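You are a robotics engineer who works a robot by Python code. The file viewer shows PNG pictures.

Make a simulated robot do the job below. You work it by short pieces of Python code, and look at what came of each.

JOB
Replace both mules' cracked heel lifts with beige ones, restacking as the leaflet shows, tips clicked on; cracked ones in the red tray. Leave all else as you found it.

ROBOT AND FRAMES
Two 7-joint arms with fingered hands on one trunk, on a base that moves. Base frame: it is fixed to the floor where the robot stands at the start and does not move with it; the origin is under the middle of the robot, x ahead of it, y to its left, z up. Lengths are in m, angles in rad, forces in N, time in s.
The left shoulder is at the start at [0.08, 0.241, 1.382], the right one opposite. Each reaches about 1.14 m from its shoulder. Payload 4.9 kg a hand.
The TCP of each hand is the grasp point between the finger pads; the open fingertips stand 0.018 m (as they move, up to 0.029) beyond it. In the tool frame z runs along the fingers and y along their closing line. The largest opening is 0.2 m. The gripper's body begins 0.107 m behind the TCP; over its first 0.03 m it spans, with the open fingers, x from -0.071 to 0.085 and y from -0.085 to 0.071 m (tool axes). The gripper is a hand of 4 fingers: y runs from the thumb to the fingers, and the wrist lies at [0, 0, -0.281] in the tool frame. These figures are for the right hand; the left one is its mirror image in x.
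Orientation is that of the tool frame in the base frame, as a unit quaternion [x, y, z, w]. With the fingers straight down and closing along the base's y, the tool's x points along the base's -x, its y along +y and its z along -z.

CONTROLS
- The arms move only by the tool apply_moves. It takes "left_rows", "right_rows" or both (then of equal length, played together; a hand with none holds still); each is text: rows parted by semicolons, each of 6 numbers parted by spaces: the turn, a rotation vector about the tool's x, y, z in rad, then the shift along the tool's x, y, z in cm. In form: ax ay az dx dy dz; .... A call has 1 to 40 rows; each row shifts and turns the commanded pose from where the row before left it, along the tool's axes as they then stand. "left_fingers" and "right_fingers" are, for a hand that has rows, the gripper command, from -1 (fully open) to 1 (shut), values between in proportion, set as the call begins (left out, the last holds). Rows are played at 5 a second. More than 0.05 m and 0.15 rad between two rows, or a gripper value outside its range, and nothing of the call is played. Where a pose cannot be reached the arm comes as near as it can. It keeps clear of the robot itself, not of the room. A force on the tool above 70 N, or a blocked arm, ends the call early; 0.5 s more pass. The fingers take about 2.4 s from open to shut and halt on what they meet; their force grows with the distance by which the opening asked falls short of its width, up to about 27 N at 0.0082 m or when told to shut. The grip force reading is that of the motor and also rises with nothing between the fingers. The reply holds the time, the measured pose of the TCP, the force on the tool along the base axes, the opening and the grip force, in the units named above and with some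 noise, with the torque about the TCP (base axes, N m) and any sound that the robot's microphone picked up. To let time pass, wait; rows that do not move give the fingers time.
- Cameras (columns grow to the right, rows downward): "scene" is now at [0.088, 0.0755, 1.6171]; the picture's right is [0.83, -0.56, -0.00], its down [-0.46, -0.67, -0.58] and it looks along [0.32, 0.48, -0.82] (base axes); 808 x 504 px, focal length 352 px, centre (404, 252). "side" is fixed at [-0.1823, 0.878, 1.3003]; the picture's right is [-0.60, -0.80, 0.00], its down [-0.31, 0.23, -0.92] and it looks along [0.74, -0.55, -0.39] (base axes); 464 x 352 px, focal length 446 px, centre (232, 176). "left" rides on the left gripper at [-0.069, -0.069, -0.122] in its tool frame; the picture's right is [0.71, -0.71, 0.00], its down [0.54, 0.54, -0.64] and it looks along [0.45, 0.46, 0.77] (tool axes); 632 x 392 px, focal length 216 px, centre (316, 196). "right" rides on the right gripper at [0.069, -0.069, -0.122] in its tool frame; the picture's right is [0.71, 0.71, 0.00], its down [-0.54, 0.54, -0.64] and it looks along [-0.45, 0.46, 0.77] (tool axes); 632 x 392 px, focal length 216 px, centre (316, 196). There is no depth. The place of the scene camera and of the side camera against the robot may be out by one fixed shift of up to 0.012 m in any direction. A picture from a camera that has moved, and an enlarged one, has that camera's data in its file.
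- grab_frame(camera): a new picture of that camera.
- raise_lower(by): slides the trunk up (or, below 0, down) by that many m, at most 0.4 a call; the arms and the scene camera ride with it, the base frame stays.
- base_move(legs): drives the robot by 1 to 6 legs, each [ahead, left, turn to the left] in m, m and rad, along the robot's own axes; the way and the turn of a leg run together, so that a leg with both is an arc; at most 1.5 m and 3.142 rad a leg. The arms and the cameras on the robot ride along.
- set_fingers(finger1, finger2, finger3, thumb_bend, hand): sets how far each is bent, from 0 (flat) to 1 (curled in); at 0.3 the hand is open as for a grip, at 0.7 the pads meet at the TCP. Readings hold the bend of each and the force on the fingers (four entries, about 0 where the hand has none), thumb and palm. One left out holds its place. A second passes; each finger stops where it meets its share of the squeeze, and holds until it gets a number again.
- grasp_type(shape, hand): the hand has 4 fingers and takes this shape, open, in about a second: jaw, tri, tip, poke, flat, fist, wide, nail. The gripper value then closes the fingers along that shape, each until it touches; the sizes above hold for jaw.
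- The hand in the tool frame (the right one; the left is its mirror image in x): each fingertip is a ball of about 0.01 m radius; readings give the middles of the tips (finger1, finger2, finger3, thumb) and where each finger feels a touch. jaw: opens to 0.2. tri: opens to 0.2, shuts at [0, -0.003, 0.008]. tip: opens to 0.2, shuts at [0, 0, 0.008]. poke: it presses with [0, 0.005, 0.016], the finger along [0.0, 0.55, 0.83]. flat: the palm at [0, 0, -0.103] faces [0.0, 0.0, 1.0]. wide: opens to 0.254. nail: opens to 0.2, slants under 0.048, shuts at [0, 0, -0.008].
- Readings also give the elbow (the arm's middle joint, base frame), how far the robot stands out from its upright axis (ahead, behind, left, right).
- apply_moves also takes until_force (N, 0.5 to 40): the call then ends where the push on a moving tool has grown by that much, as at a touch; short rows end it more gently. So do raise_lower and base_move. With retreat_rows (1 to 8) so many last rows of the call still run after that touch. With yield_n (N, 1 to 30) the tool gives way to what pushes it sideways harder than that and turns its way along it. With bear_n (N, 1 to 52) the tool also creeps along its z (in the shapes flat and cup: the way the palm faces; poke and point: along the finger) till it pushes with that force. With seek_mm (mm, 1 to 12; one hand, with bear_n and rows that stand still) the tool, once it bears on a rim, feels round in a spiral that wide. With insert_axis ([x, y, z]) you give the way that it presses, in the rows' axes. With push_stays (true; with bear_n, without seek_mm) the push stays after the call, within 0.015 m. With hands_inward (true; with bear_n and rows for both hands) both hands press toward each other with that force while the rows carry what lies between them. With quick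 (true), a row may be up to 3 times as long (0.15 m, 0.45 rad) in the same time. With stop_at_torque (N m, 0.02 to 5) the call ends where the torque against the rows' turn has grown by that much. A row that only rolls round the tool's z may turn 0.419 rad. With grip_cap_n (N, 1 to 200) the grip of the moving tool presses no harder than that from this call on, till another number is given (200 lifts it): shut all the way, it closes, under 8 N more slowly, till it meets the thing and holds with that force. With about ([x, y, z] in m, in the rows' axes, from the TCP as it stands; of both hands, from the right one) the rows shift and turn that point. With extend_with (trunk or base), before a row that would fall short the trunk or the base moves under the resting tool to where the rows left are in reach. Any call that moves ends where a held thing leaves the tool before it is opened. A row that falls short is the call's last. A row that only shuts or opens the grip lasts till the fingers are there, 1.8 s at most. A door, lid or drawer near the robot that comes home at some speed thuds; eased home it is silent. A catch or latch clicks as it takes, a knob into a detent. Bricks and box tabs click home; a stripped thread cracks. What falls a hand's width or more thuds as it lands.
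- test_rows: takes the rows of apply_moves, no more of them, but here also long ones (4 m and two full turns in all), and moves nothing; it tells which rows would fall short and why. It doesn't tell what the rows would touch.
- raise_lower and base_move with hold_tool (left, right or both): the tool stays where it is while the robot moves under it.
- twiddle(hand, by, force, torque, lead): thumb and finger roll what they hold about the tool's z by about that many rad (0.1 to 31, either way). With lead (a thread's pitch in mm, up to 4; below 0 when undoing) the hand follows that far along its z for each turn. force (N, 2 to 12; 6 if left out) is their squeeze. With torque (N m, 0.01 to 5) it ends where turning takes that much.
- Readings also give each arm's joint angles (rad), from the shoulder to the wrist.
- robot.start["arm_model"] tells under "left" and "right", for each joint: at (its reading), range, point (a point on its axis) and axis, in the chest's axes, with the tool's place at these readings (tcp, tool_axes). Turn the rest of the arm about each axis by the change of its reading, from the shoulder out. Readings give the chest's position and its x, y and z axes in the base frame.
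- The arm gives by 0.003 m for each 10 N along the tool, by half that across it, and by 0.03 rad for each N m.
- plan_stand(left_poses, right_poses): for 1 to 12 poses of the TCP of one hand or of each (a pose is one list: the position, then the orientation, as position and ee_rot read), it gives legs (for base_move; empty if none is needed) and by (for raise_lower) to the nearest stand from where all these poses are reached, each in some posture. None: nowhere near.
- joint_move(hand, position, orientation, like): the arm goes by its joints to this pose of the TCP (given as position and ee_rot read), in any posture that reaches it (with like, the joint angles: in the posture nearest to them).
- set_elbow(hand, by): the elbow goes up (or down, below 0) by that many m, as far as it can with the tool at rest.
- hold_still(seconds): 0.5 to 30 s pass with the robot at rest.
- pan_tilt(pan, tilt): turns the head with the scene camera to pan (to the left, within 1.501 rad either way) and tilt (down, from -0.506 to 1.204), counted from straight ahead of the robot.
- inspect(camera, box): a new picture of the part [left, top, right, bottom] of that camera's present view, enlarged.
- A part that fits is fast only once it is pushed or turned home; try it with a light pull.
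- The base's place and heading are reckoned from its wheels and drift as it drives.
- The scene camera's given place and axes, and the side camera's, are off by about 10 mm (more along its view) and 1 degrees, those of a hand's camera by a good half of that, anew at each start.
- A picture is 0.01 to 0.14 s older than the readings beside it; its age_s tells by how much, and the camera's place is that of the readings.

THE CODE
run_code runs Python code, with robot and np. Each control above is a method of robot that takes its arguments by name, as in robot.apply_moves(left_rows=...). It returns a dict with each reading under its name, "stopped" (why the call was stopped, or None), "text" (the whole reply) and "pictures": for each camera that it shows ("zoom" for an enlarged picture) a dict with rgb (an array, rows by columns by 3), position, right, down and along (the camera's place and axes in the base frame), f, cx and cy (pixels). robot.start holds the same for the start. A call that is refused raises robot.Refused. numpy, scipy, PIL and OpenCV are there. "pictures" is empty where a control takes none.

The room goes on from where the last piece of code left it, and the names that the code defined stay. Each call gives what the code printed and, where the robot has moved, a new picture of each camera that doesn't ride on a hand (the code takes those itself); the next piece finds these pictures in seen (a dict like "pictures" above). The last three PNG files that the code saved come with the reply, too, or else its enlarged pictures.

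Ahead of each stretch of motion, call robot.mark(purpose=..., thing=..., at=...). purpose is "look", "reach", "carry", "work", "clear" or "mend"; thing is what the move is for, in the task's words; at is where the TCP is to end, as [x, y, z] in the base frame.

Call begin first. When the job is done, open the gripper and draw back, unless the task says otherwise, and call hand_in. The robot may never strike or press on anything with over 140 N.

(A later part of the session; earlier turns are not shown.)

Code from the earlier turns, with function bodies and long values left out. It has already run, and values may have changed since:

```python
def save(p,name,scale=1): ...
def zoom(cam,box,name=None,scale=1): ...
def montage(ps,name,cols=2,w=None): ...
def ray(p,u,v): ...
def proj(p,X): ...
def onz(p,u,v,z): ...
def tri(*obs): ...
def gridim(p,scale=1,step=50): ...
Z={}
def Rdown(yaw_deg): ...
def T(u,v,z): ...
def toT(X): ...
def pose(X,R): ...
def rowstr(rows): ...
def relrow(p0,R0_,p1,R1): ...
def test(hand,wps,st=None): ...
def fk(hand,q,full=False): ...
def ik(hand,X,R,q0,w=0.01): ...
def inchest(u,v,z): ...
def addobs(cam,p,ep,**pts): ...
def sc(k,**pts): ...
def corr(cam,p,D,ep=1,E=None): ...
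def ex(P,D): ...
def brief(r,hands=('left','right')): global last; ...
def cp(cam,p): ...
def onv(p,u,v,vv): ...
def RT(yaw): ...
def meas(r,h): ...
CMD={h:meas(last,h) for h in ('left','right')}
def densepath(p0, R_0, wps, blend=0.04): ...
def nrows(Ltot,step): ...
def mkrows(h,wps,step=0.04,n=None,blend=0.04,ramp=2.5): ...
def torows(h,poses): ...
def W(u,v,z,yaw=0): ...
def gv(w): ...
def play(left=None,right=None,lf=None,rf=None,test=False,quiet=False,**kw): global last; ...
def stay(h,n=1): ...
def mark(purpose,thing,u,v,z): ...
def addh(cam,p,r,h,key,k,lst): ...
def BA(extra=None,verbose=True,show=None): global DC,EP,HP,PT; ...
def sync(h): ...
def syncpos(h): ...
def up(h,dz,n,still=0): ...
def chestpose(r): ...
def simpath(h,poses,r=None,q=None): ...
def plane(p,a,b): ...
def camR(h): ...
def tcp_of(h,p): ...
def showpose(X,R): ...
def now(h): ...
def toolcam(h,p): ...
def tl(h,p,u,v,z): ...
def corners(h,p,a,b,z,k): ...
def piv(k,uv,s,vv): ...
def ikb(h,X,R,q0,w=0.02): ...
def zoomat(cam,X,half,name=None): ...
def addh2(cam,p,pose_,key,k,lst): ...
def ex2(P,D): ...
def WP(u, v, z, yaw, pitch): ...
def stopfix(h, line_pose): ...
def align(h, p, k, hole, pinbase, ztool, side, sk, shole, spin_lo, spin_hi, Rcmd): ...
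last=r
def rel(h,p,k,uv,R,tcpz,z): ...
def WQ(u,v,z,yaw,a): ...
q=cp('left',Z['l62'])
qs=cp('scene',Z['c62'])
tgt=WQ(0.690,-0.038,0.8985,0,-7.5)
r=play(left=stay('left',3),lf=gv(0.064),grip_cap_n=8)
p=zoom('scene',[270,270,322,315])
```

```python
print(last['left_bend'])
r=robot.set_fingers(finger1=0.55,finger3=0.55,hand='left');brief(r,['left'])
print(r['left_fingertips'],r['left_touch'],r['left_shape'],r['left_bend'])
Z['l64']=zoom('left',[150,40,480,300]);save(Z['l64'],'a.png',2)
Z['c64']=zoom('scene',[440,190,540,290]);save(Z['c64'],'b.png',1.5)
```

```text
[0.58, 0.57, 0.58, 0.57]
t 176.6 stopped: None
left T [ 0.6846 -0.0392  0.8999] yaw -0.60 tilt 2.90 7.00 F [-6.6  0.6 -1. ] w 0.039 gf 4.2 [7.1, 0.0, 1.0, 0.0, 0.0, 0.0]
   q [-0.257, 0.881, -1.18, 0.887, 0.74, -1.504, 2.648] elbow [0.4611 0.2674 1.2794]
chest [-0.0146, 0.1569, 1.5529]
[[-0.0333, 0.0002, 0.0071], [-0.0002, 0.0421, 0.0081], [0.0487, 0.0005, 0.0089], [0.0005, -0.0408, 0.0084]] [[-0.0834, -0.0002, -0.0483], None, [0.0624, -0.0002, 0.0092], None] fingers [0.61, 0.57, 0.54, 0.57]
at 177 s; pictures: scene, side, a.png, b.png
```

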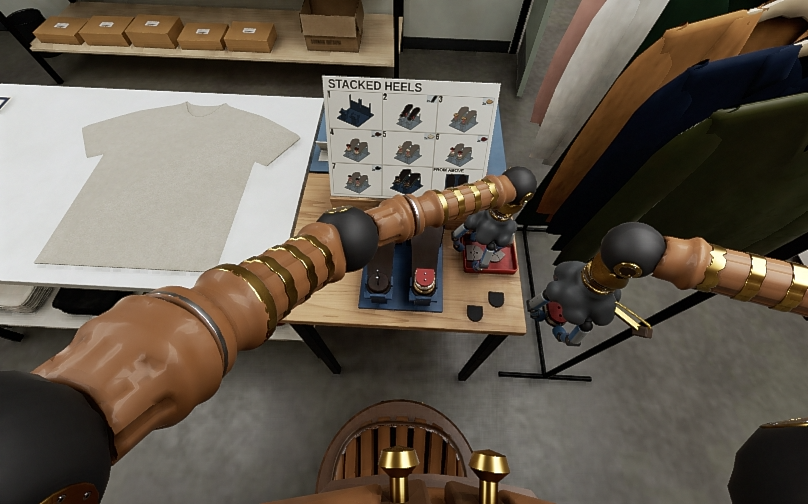

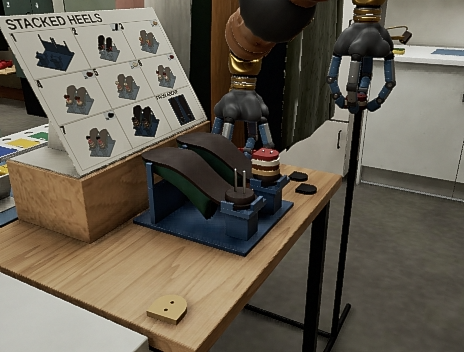

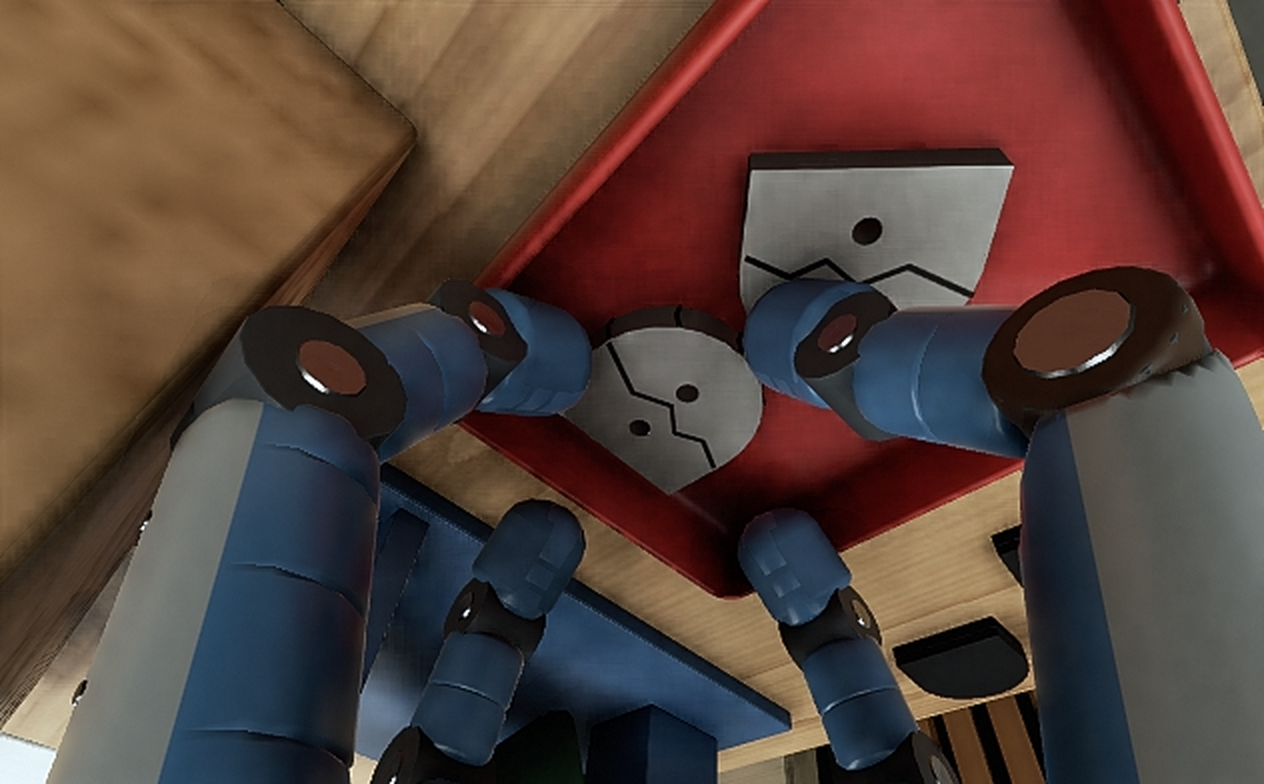

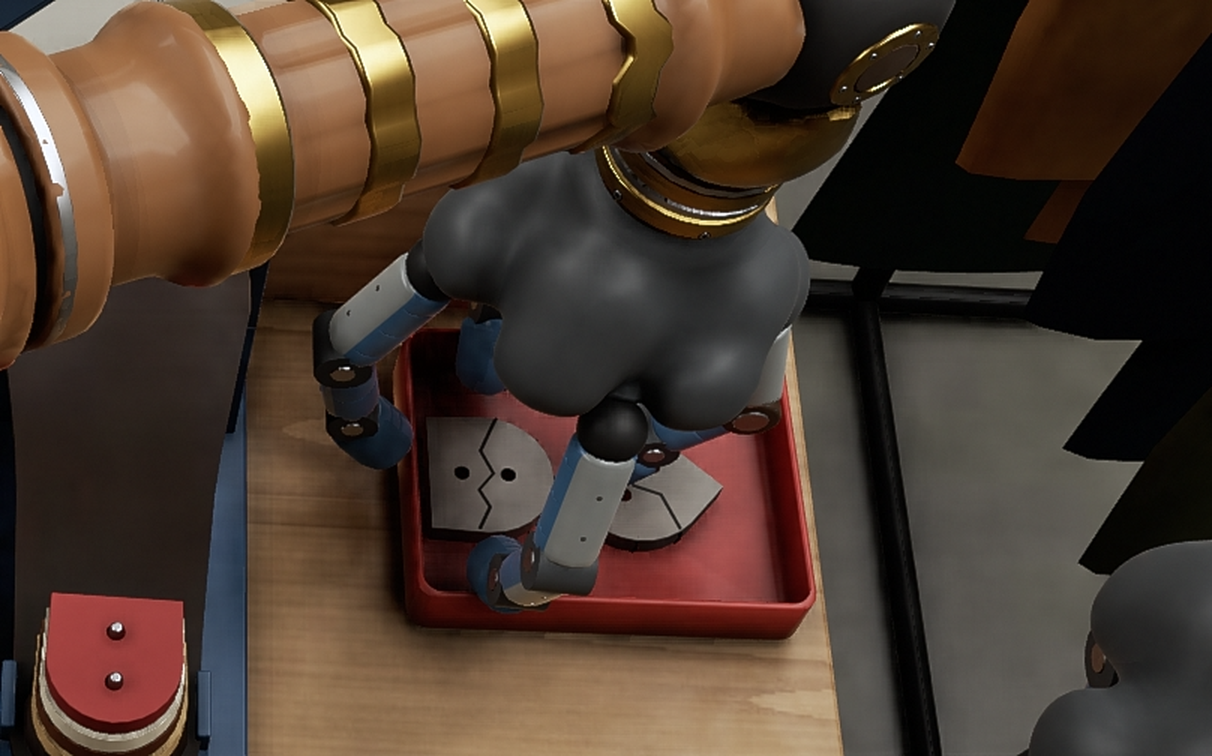

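```python
wps=[WQ(0.684,-0.039,0.908,0,-7.5),WQ(0.668,-0.043,0.95,0,-6),WQ(0.645,-0.040,1.055,0,0),W(0.545,0.30,1.062,4),W(0.535,0.455,1.0,5),W(0.535,0.4605,0.915,5)]
first=[WQ(0.6865,-0.0385,0.9035,0,-7.5),WQ(0.682,-0.039,0.912,0,-7.5)]
sv=CMD['left'];CMD['left']=first[-1]
rows=first+mkrows('left',wps[1:],step=0.044,blend=0.04);CMD['left']=sv
print(len(rows),play(left=rows,test=True))
for X,E,q,e in simpath('left',rows)[::2]: print(X.round(3),E.round(3),q.round(2),np.round(e,4))
```

```text
21 every row is in reach
left fingertips at the last pose, as now bent (base frame): [[0.323, 0.657, 0.907], [0.273, 0.677, 0.906], [0.251, 0.616, 0.905], [0.314, 0.605, 0.906]]
[ 0.687 -0.039  0.904] [0.462 0.258 1.286] [-0.26  0.89 -1.17  0.86  0.75 -1.5   2.63] 0.0
[ 0.678 -0.04   0.922] [0.464 0.271 1.282] [-0.23  0.88 -1.18  0.95  0.75 -1.55  2.66] 0.0
[ 0.659 -0.042  0.989] [0.47  0.309 1.277] [-0.12  0.87 -1.17  1.22  0.76 -1.68  2.74] 0.0001
[ 0.636 -0.01   1.055] [0.467 0.361 1.263] [ 0.03  0.82 -1.16  1.51  0.77 -1.82  2.79] 0.0
[0.611 0.074 1.057] [0.432 0.432 1.229] [ 0.27  0.72 -1.24  1.74  0.73 -1.91  2.77] 0.0
[0.587 0.158 1.059] [0.384 0.493 1.203] [ 0.53  0.64 -1.35  1.93  0.7  -1.99  2.71] 0.0
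[0.562 0.243 1.061] [0.339 0.562 1.2  ] [ 0.84  0.65 -1.52  2.08  0.73 -2.    2.66] 0.0
[0.543 0.327 1.051] [0.28  0.619 1.202] [ 1.13  0.67 -1.67  2.16  0.74 -1.97  2.55] 0.0001
[0.538 0.409 1.018] [0.224 0.665 1.215] [ 1.37  0.73 -1.8   2.14  0.75 -1.85  2.4 ] 0.0
[0.535 0.458 0.954] [0.186 0.679 1.218] [ 1.5   0.75 -1.92  2.03  0.71 -1.69  2.29] 0.0
[0.535 0.46  0.915] [0.179 0.674 1.212] [ 1.52  0.73 -1.97  1.96  0.67 -1.61  2.26] 0.0
at 177 s; pictures: scene, side
```

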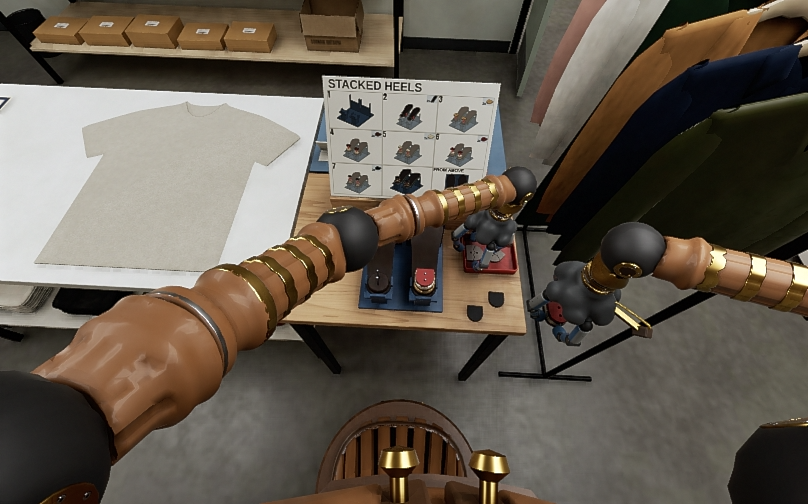

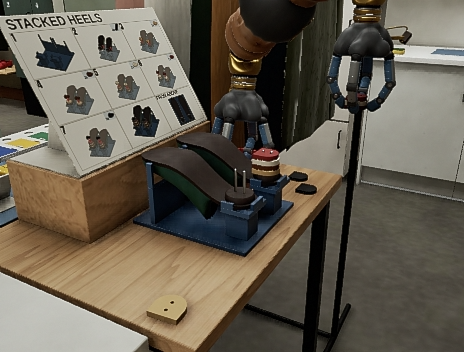

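```python
mark('reach',"beige heel lift",0.535,0.4605,0.88)
r=play(left=rows,lf=gv(0.062),grip_cap_n=8)
print(r['left_fingertips'],r['left_touch'],r['left_shape'],r['left_bend'])
Z['l65']=zoom('left',[235,100,405,240]);gridim(Z['l65'],2,25).save('a.png')
Z['c65']=zoom('scene',[450,220,530,285]);save(Z['c65'],'b.png',1.5)
```

```text
left cmd-meas [0.4049 1.2592 1.5   ]
t 181.9 stopped: None
left T [0.5346 0.4592 0.9135] yaw 4.58 tilt -0.25 -0.05 F [-0.3  0.5 -0.4] w 0.0632 gf 0.1 [0.1, 0.1, 0.1, 0.0, 0.0, 0.0]
   q [1.477, 0.812, -2.016, 1.974, 0.714, -1.548, 2.339] elbow [0.1919 0.7012 1.2321]
  > left joints allow a turn about the tool's z of: [5.934, -1.047]
chest [-0.0173, 0.1591, 1.5532]
Traceback (most recent call last):
  File "code87", line 3, in <module>
    print(r['left_fingertips'],r['left_touch'],r['left_shape'],r['left_bend'])
                               ~^^^^^^^^^^^^^^
KeyError: 'left_touch'
at 182 s; pictures: scene, side
```

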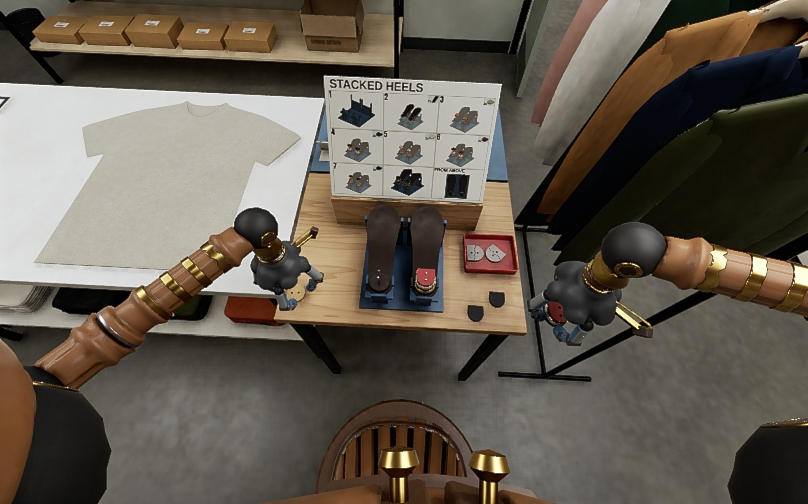

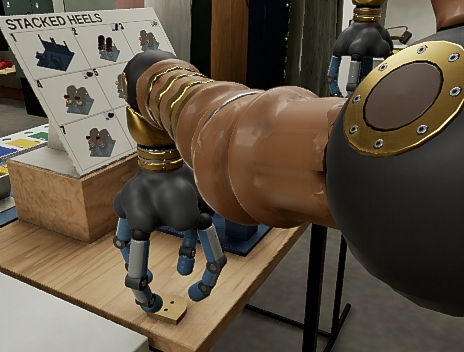

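```python
print(r['left_fingertips'],r['left_shape'],r['left_bend'])
Z['l65']=zoom('left',[235,100,405,240]);gridim(Z['l65'],2,25).save('a.png')
Z['c65']=zoom('scene',[450,220,530,285]);save(Z['c65'],'b.png',1.5)
```

```text
[[-0.0416, 0.0001, 0.0093], [0.0004, 0.0411, 0.0074], [0.0391, -0.0001, 0.0077], [0.0, -0.0395, 0.0075]] jaw [0.58, 0.58, 0.58, 0.57]
at 182 s; pictures: a.png, b.png
```

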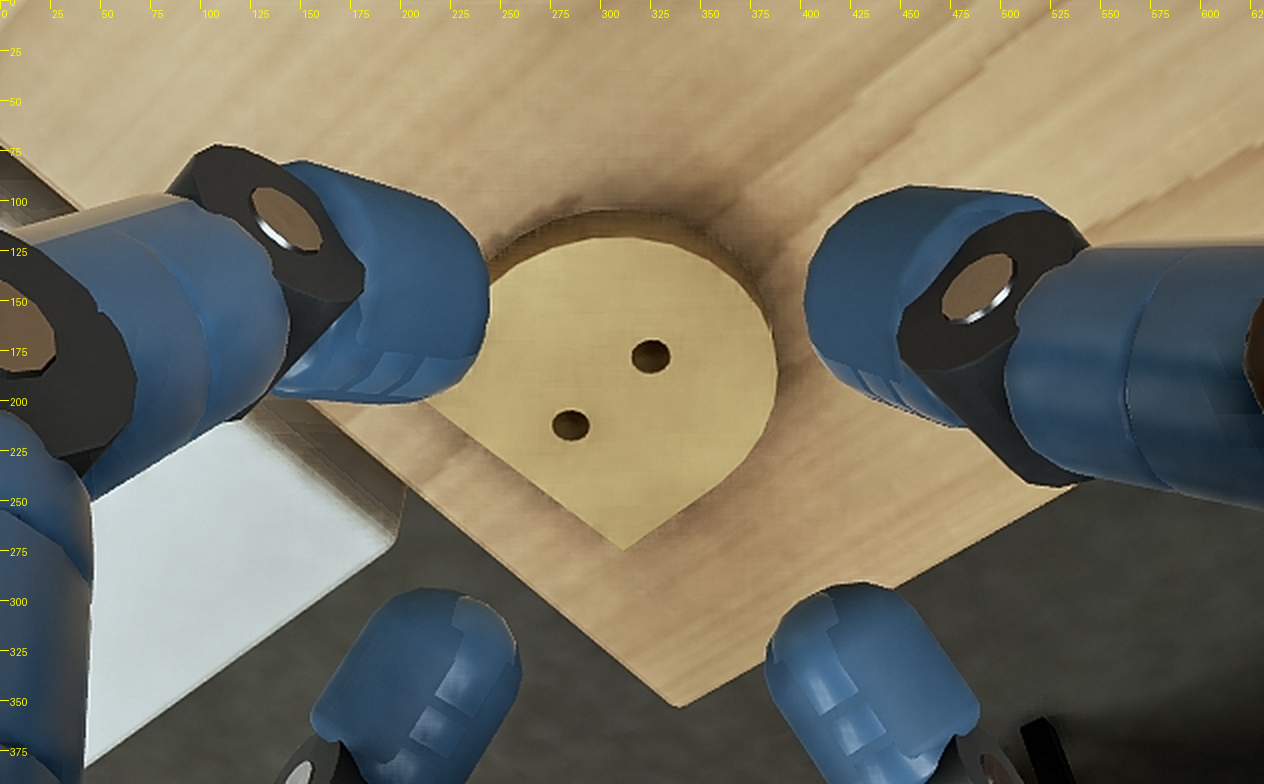

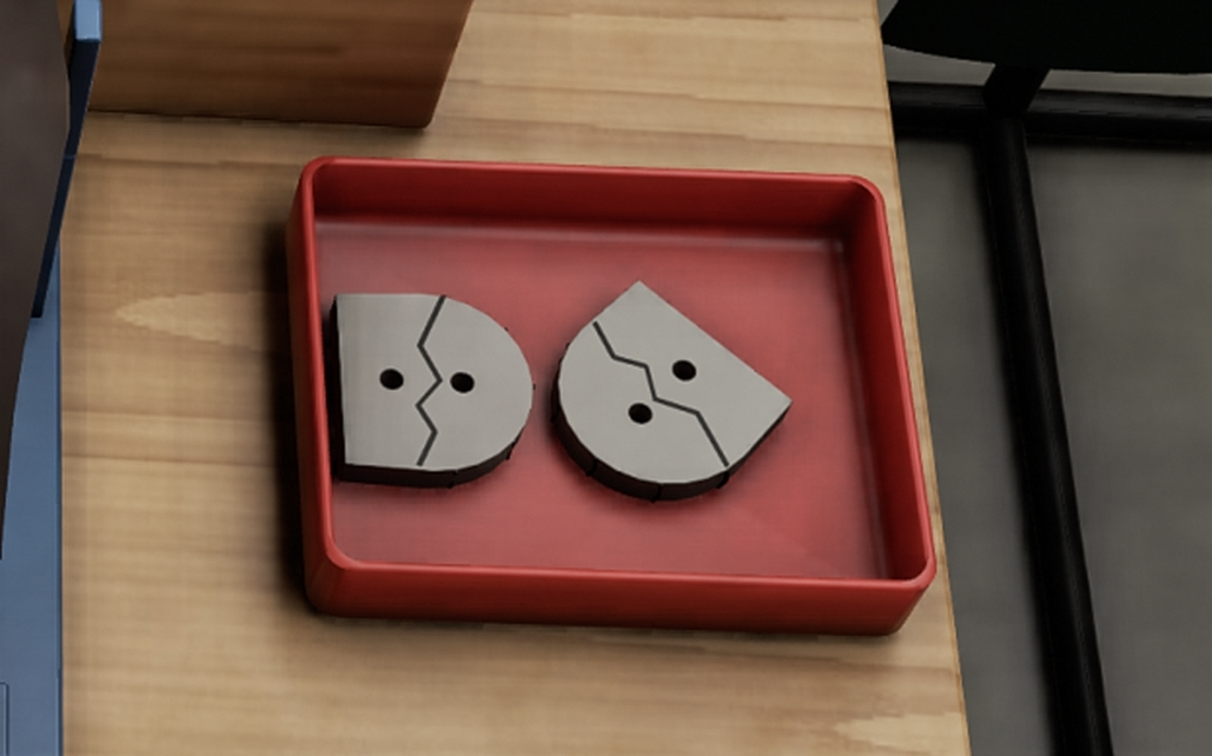

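```python
X,R=now('left')
zt=toT(X)[2]-0.8695
for z in (zt-0.002,zt,zt+0.002): m,d=corners('left',Z['l65'],(651,356),(571,425),z,2)
corners('left',Z['l65'],(430,403),(623,551),zt,2)
```

```text
left now T [0.536  0.4589 0.9121] yaw 4.63  z-axis(u,v) deg 0.16 -0.11 | cmd-now mm [-1.0237  1.5919  2.9212]
mid [-1.95  3.88 40.58] len 17.65 ang 90.30
mid [-1.05  4.77 42.58] len 17.87 ang 90.30
mid [-0.14  5.67 44.58] len 18.09 ang 90.30
mid [ 1.78 26.4  42.58] len 43.49 ang 0.59
at 182 s; pictures: none, as the robot has not moved
```

```python
p0,R_=CMD['left'];pc=toT(p0+R_.apply([-0.001,0.0028,0]))
tgt=W(pc[0],pc[1],0.876,5)
rows=mkrows('left',[W(pc[0],pc[1],0.895,5),tgt],step=0.006,blend=0.005)
r=play(left=rows,until_force=3)
if r['stopped']: stopfix('left',tgt)
Z['l66']=zoom('left',[235,120,405,260]);gridim(Z['l66'],2,25).save('a.png')
Z['s66']=zoom('side',[115,255,225,340]);save(Z['s66'],'b.png',2)
```

```text
left cmd-meas [0. 0. 0.]
t 184.4 stopped: stopped in row 9 (left hand): the force on the tool changed by as much as was asked; the commanded pose now lies on the row's line, as far along as the tool got
left T [0.5334 0.4626 0.8801] yaw 4.58 tilt -0.25 -0.05 F [-0.  -0.3 -0.4] w 0.0632 gf 0.0 [0.0, 0.0, 0.0, 0.0, 0.0, 0.0]
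   q [1.482, 0.796, -2.049, 1.906, 0.689, -1.485, 2.316] elbow [0.1912 0.6973 1.227 ]
  > left joints allow a turn about the tool's z of: [5.934, -1.047]
  > stopped in row 9 (left hand): the force on the tool changed by as much as was asked; the commanded pose now lies on the row's line, as far along as the tool got
chest [-0.0171, 0.1592, 1.5529]
at 184 s; pictures: scene, side, a.png, b.png
```

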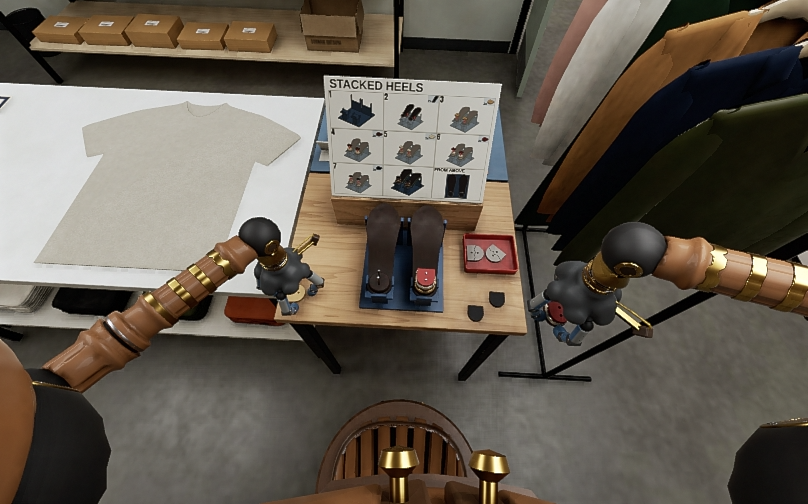

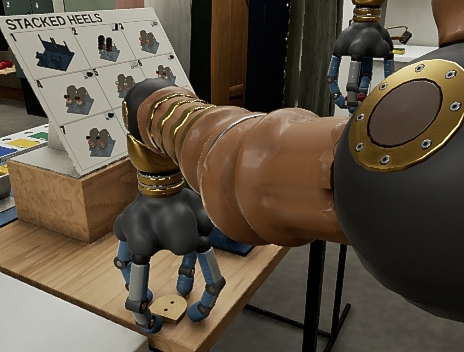

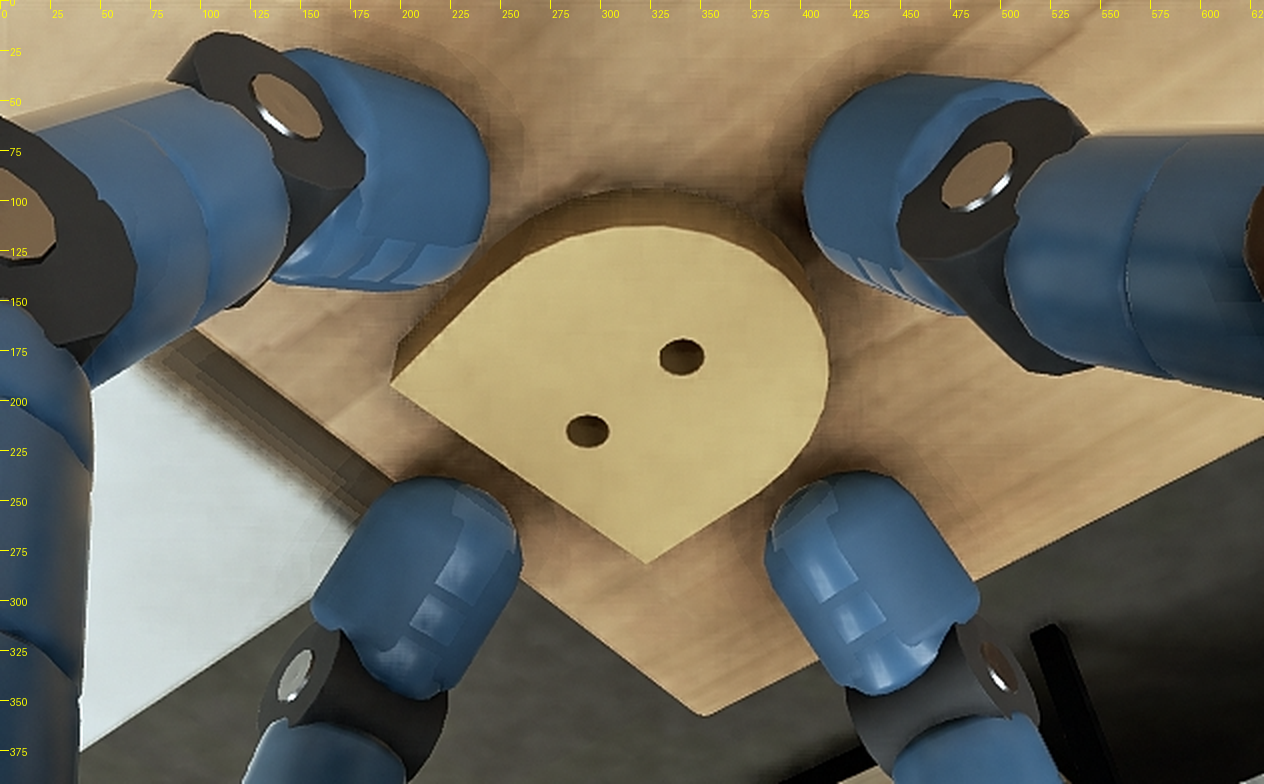

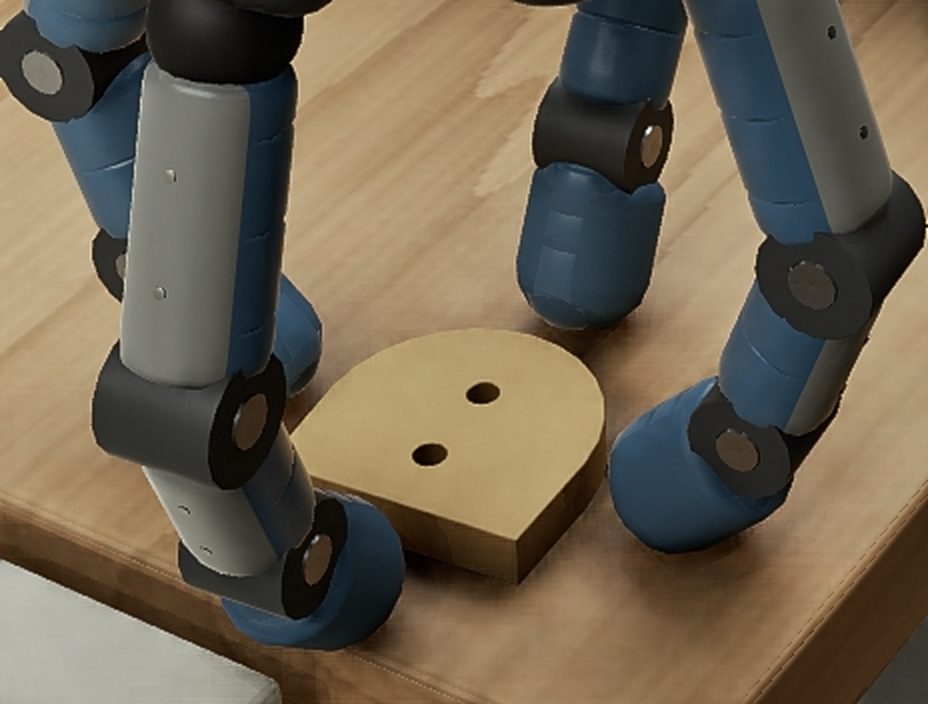

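```python
corners('left',Z['l66'],(682,357),(588,431),0.0105,2)
line=CMD['left']
r=play(left=stay('left',5),lf=1,bear_n=4,grip_cap_n=7)
stopfix('left',line)
print(r['left_fingertips'],r.get('left_touch'),r['left_bend'])
Z['l67']=zoom('left',[235,120,405,260]);gridim(Z['l67'],2,25).save('a.png')
Z['s67']=zoom('side',[115,255,225,340]);save(Z['s67'],'b.png',2)
```

```text
mid [-0.27  1.35 10.5 ] len 17.85 ang 90.48
left cmd-meas [0. 0. 0.]
t 186.8 stopped: None
left T [0.5335 0.4623 0.8796] yaw 4.58 tilt -0.25 -0.05 F [-0.2  0.1  5. ] w 0.0472 gf 7.5 [6.8, 6.9, 6.0, 0.0, 5.2, 0.0]
   q [1.48, 0.796, -2.049, 1.904, 0.688, -1.485, 2.316] elbow [0.1958 0.6957 1.2268]
  > left joints allow a turn about the tool's z of: [5.934, -1.047]
chest [-0.0174, 0.1587, 1.553]
[[-0.0319, 0.0008, 0.0076], [-0.0002, 0.0323, 0.0075], [0.0337, -0.0003, 0.0066], [0.0002, -0.0322, 0.0067]] [[-0.025, 0.0016, 0.0107], [0.0001, 0.0255, 0.0109], [0.0271, 0.0009, 0.0091], [0.0006, -0.0248, 0.0088]] [0.61, 0.61, 0.61, 0.6]
at 187 s; pictures: scene, side, a.png, b.png
```

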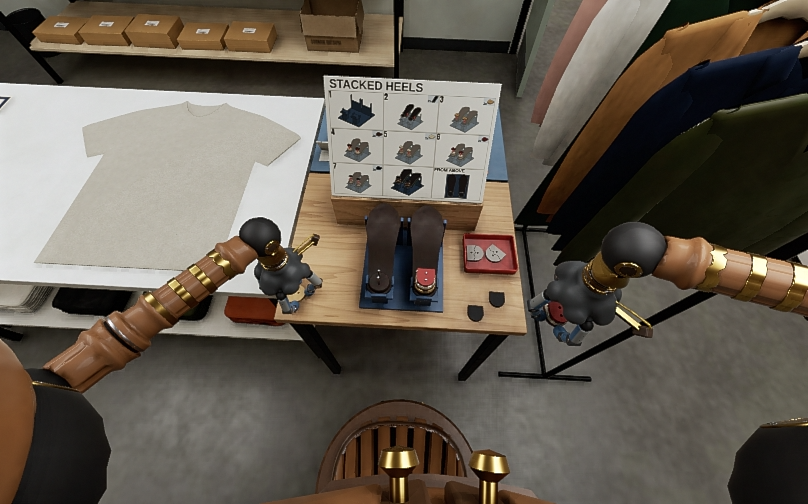

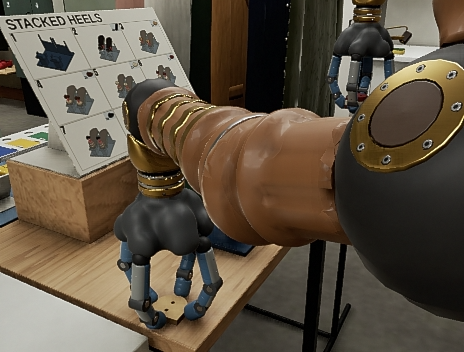

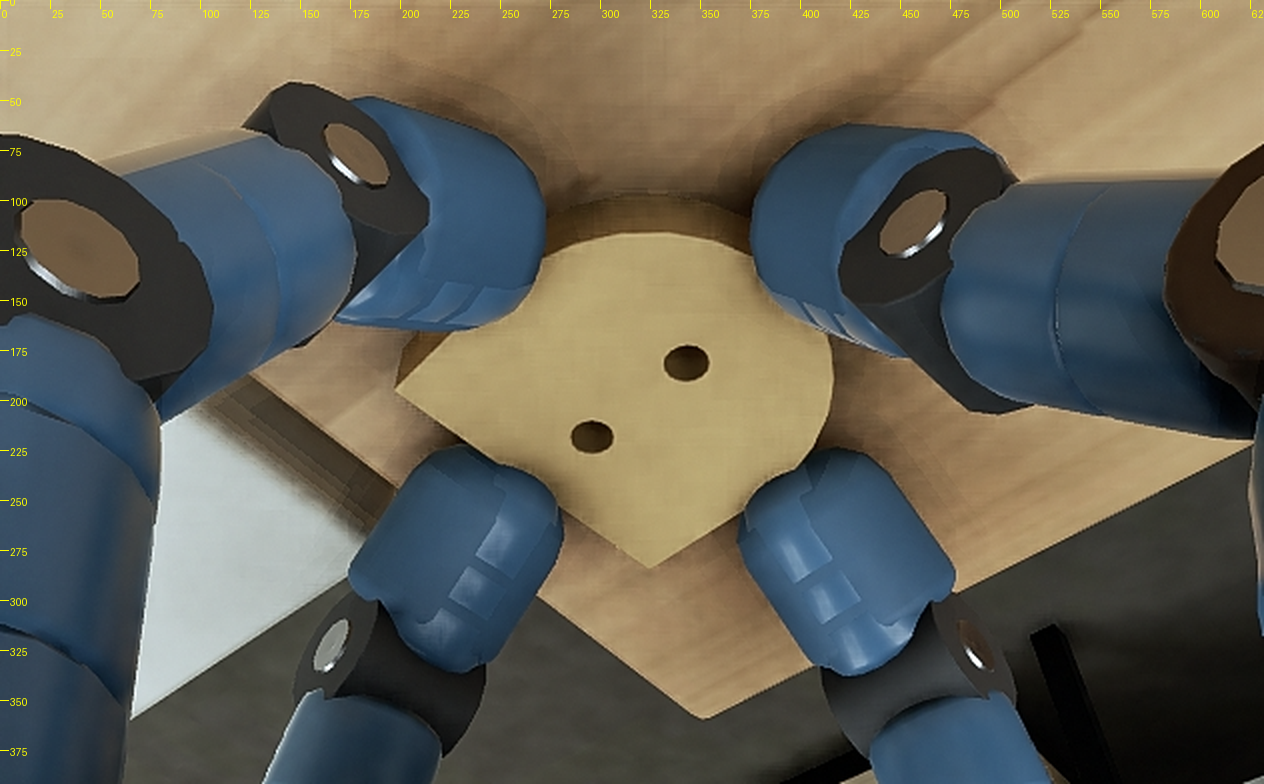

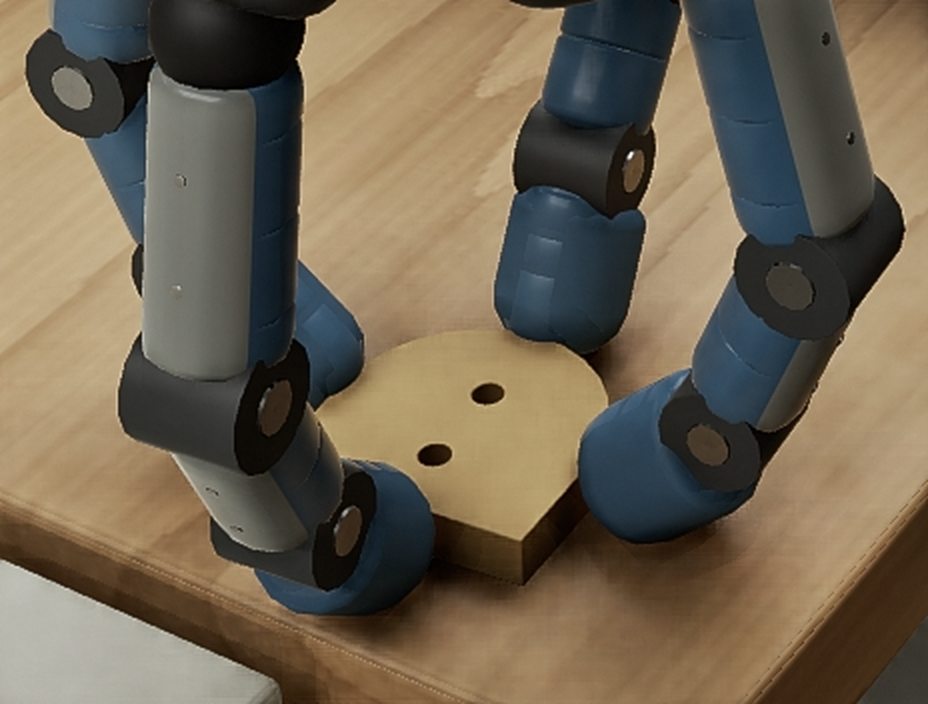

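```python
m,d=corners('left',Z['l67'],(686,363),(592,437),0.0101,2)
bu,bv=0.5392-m[1]+0.0025,0.2285-m[0]+0.0006
mark('carry',"beige heel lift",bu,bv,0.98)
first=up('left',0.012,3);sv=CMD['left'];CMD['left']=first[-1];pc=toT(sv[0])
rows=first+mkrows('left',[W(pc[0],pc[1]-0.005,0.98,-10),W(0.538,0.37,1.058,-48),W(bu,bv+0.002,1.058,-89),W(bu,bv,1.026,-90)],step=0.035,blend=0.04);CMD['left']=sv
print(len(rows),play(left=rows,test=True))
for X,E,q,e in simpath('left',rows)[::2]: print(X.round(3),E.round(3),q.round(2),np.round(e,4))
r=play(left=rows)
print(r['left_fingertips'],r.get('left_touch'),r['left_bend'])
Z['l68']=zoom('left',[235,110,405,250]);gridim(Z['l68'],2,25).save('a.png')
Z['s68']=zoom('side',[205,133,283,192]);save(Z['s68'],'b.png',3)
```

```text
mid [ 0.62  1.49 10.1 ] len 17.88 ang 90.30
23 every row is in reach
left fingertips at the last pose, as now bent (base frame): [[0.407, 0.402, 1.016], [0.423, 0.444, 1.016], [0.38, 0.462, 1.017], [0.364, 0.418, 1.017]]
[0.536 0.463 0.884] [0.195 0.691 1.228] [ 1.46  0.79 -2.03  1.89  0.7  -1.49  2.31] 0.0
[0.536 0.463 0.892] [0.195 0.693 1.23 ] [ 1.47  0.8  -2.02  1.91  0.71 -1.51  2.32] 0.0
[0.536 0.462 0.915] [0.201 0.703 1.24 ] [ 1.45  0.83 -2.    1.95  0.74 -1.54  2.28] 0.0
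[0.536 0.458 0.966] [0.216 0.722 1.265] [ 1.42  0.9  -1.96  2.05  0.82 -1.6   2.19] 0.0
[0.536 0.437 0.999] [0.242 0.729 1.283] [ 1.35  0.95 -1.93  2.11  0.87 -1.63  2.09] 0.0
[0.537 0.41  1.023] [0.272 0.729 1.298] [ 1.27  0.99 -1.9   2.15  0.92 -1.64  1.99] 0.0
[0.538 0.383 1.047] [0.303 0.725 1.314] [ 1.19  1.03 -1.87  2.18  0.97 -1.66  1.88] 0.0
[0.538 0.349 1.058] [0.337 0.712 1.324] [ 1.09  1.05 -1.85  2.19  1.   -1.66  1.78] 0.0
[0.539 0.311 1.058] [0.372 0.69  1.329] [ 0.99  1.07 -1.85  2.17  1.01 -1.65  1.67] 0.0
[0.54  0.272 1.058] [0.404 0.665 1.335] [ 0.88  1.08 -1.84  2.15  1.02 -1.63  1.56] 0.0
[0.54  0.234 1.053] [0.434 0.635 1.34 ] [ 0.77  1.09 -1.84  2.11  1.03 -1.61  1.43] 0.0
[0.54  0.228 1.026] [0.433 0.628 1.331] [ 0.76  1.07 -1.88  2.07  1.   -1.57  1.39] 0.0
left cmd-meas [1.9716 0.7682 1.7   ]
t 191.8 stopped: None
left T [0.5382 0.2277 1.0243] yaw -90.26 tilt -0.25 -0.03 F [ 0.9 -0.4 -0.6] w 0.048 gf 6.6 [6.2, 5.6, 5.0, 0.0, 4.9, 0.0]
   q [0.77, 1.063, -1.881, 2.098, 0.976, -1.581, 1.407] elbow [0.4316 0.6286 1.3252]
  > left joints allow a turn about the tool's z of: [4.887, -1.92]
chest [-0.0165, 0.1579, 1.552]
[[-0.0319, 0.0008, 0.0076], [-0.0005, 0.0323, 0.0084], [0.0342, -0.0001, 0.008], [0.0002, -0.0322, 0.0067]] [[-0.0252, 0.0017, 0.0098], [-0.0001, 0.0236, 0.0096], [0.0262, 0.0009, 0.0094], [0.0009, -0.0239, 0.0101]] [0.61, 0.61, 0.61, 0.6]
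at 192 s; pictures: scene, side, a.png, b.png
```

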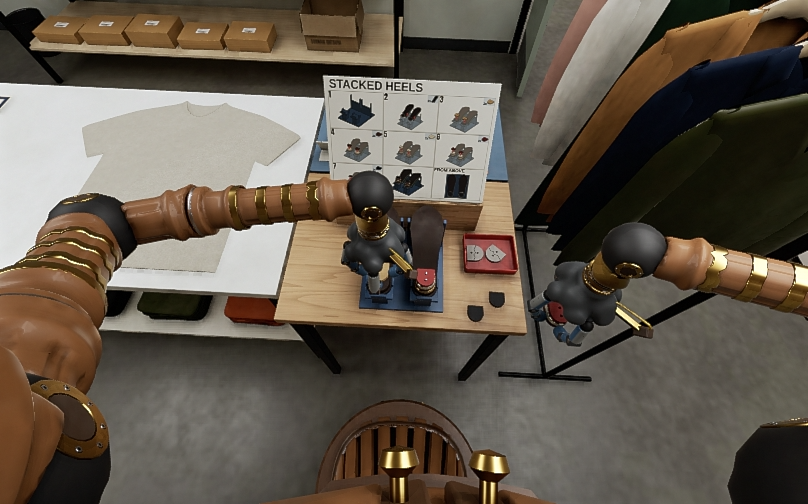

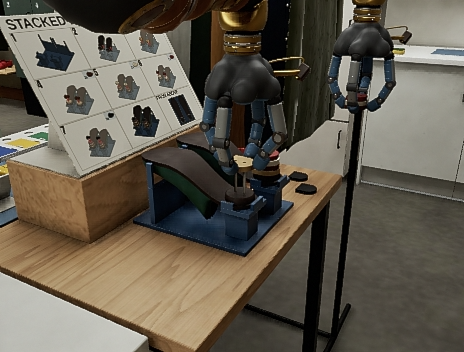

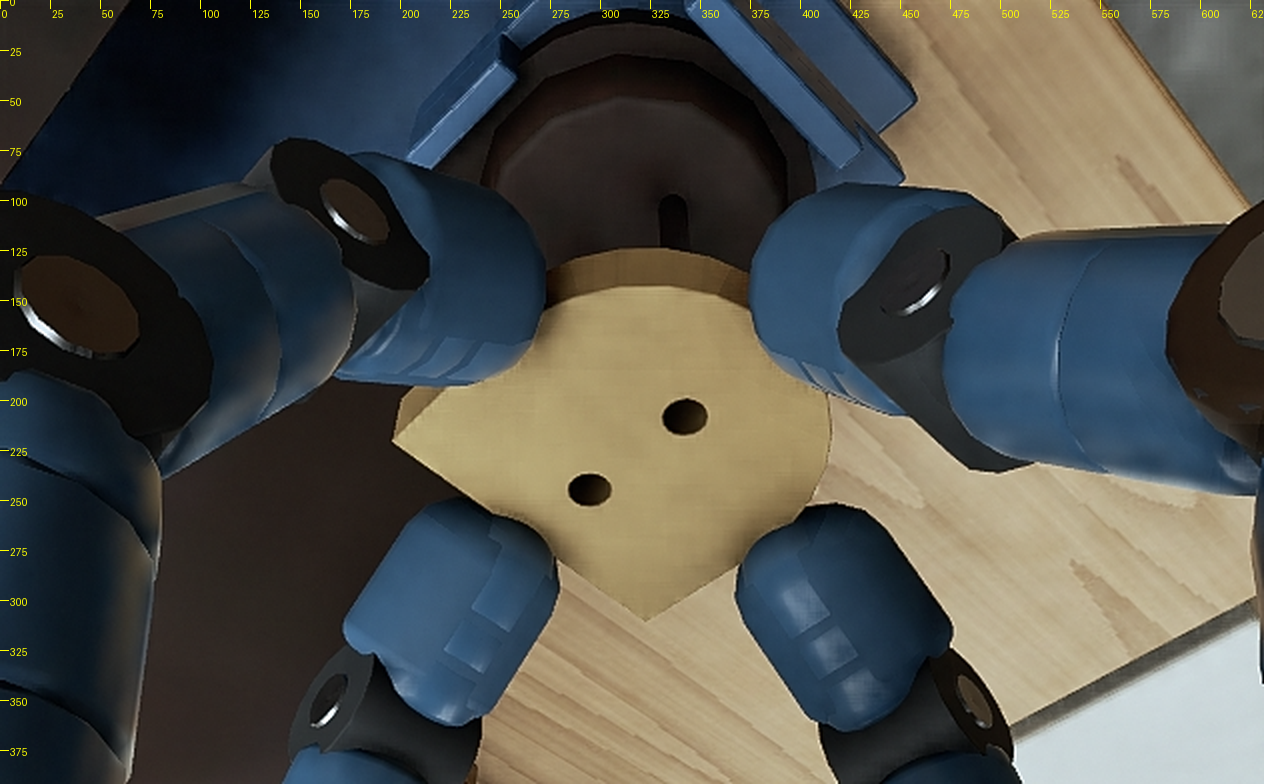

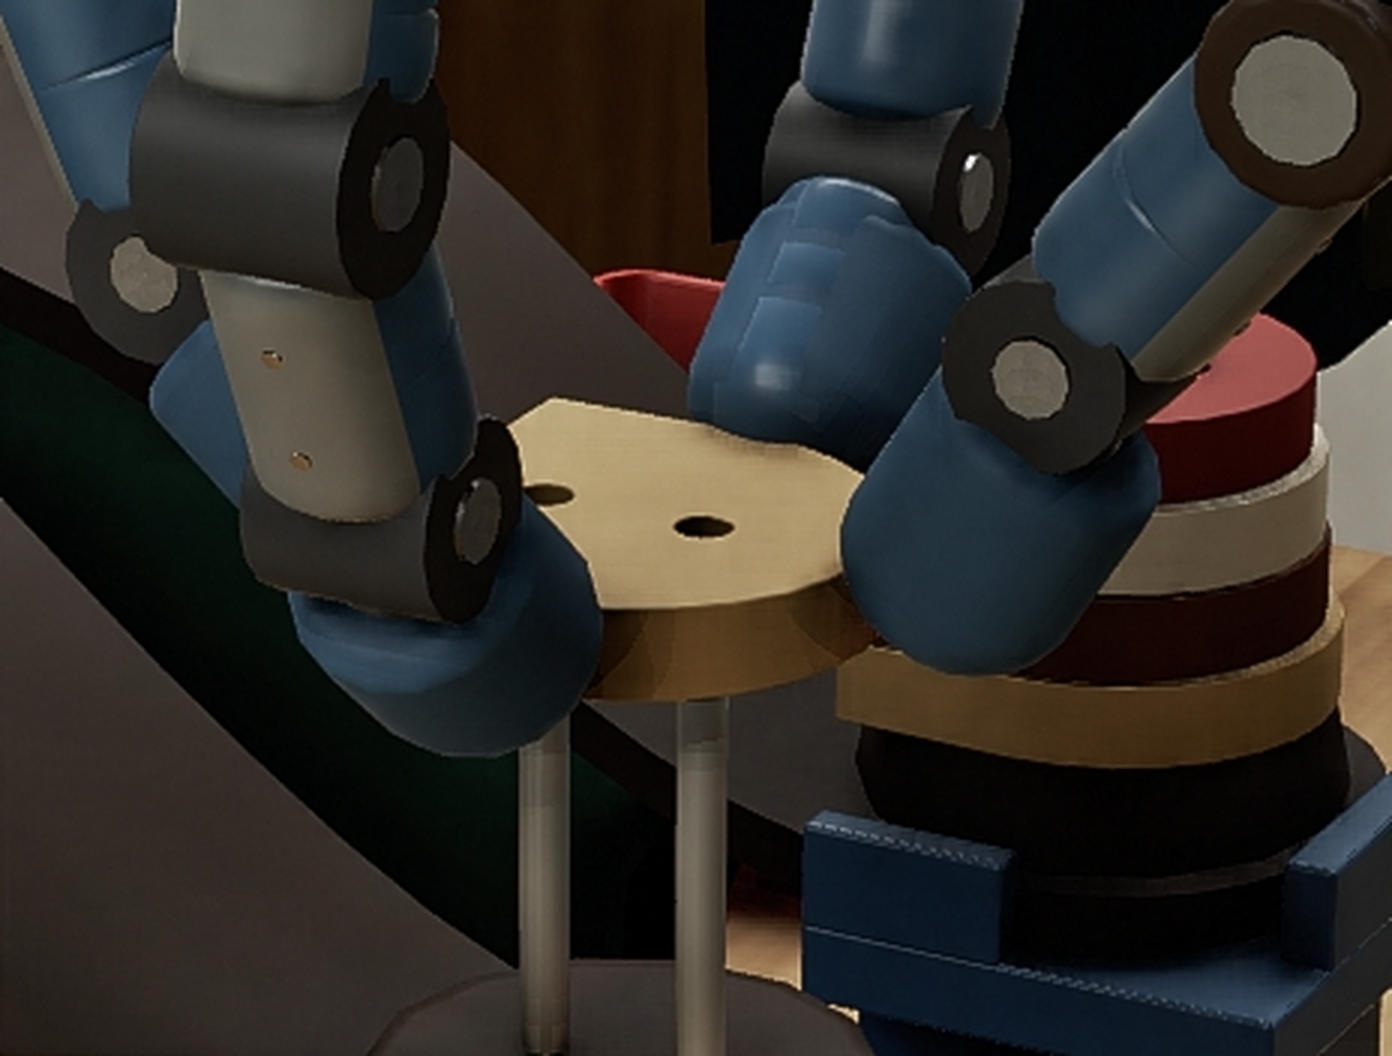

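```python
sol=align('left',Z['l68'],2,(685,417),(673,207),(0.0101,1.0243-0.954),Z['s68'],3,(703,527),(702,991),(704,710),CMD['left'][1])
corners('left',Z['l68'],(685,417),(590,490),0.0101,2)
```

```text
hand cam error (u,v) mm [ 1.08 -0.79]  side across mm -0.24  combined [ 0.86 -1.07]
mid [ 0.17  1.32 10.1 ] len 17.82 ang 91.08
at 192 s; pictures: none, as the robot has not moved
```

```python
bu2,bv2=bu-0.0006,bv+0.0009
tgt=W(bu2,bv2,0.980,-90)
rows=[W(bu2,bv2,z,-90) for z in (1.0245,1.0225,1.0205,1.0185,1.016,1.013,1.009,1.0045,1.0,0.995,0.99,0.9855,0.982,0.980)]
r=play(left=rows,until_force=3.5)
if r['stopped']: stopfix('left',tgt)
print(r['left_fingertips'],r.get('left_touch'),r['left_bend'])
Z['l69']=zoom('left',[235,110,405,250]);gridim(Z['l69'],2,25).save('a.png')
Z['s69']=zoom('side',[200,150,290,218]);save(Z['s69'],'b.png',2.5)
```

```text
left cmd-meas [2.1899 1.2936 1.5   ]
t 194.8 stopped: None
left T [0.5374 0.2281 0.9785] yaw -90.26 tilt -0.16 0.03 F [-0.  -0.5  0. ] w 0.0482 gf 6.9 [5.5, 5.4, 5.0, 0.0, 4.4, 0.0]
   q [0.775, 1.025, -1.95, 2.03, 0.915, -1.515, 1.379] elbow [0.4201 0.6265 1.3088]
  > left joints allow a turn about the tool's z of: [4.887, -2.269]
chest [-0.0162, 0.1578, 1.5521]
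[[-0.0319, 0.0008, 0.0076], [0.0013, 0.032, 0.0076], [0.0342, -0.0001, 0.008], [0.0005, -0.0317, 0.0078]] [[-0.0251, 0.0007, 0.0099], [0.0001, 0.0253, 0.0102], [0.0271, 0.001, 0.011], [0.0015, -0.0235, 0.0101]] [0.61, 0.61, 0.61, 0.6]
at 195 s; pictures: scene, side, a.png, b.png
```

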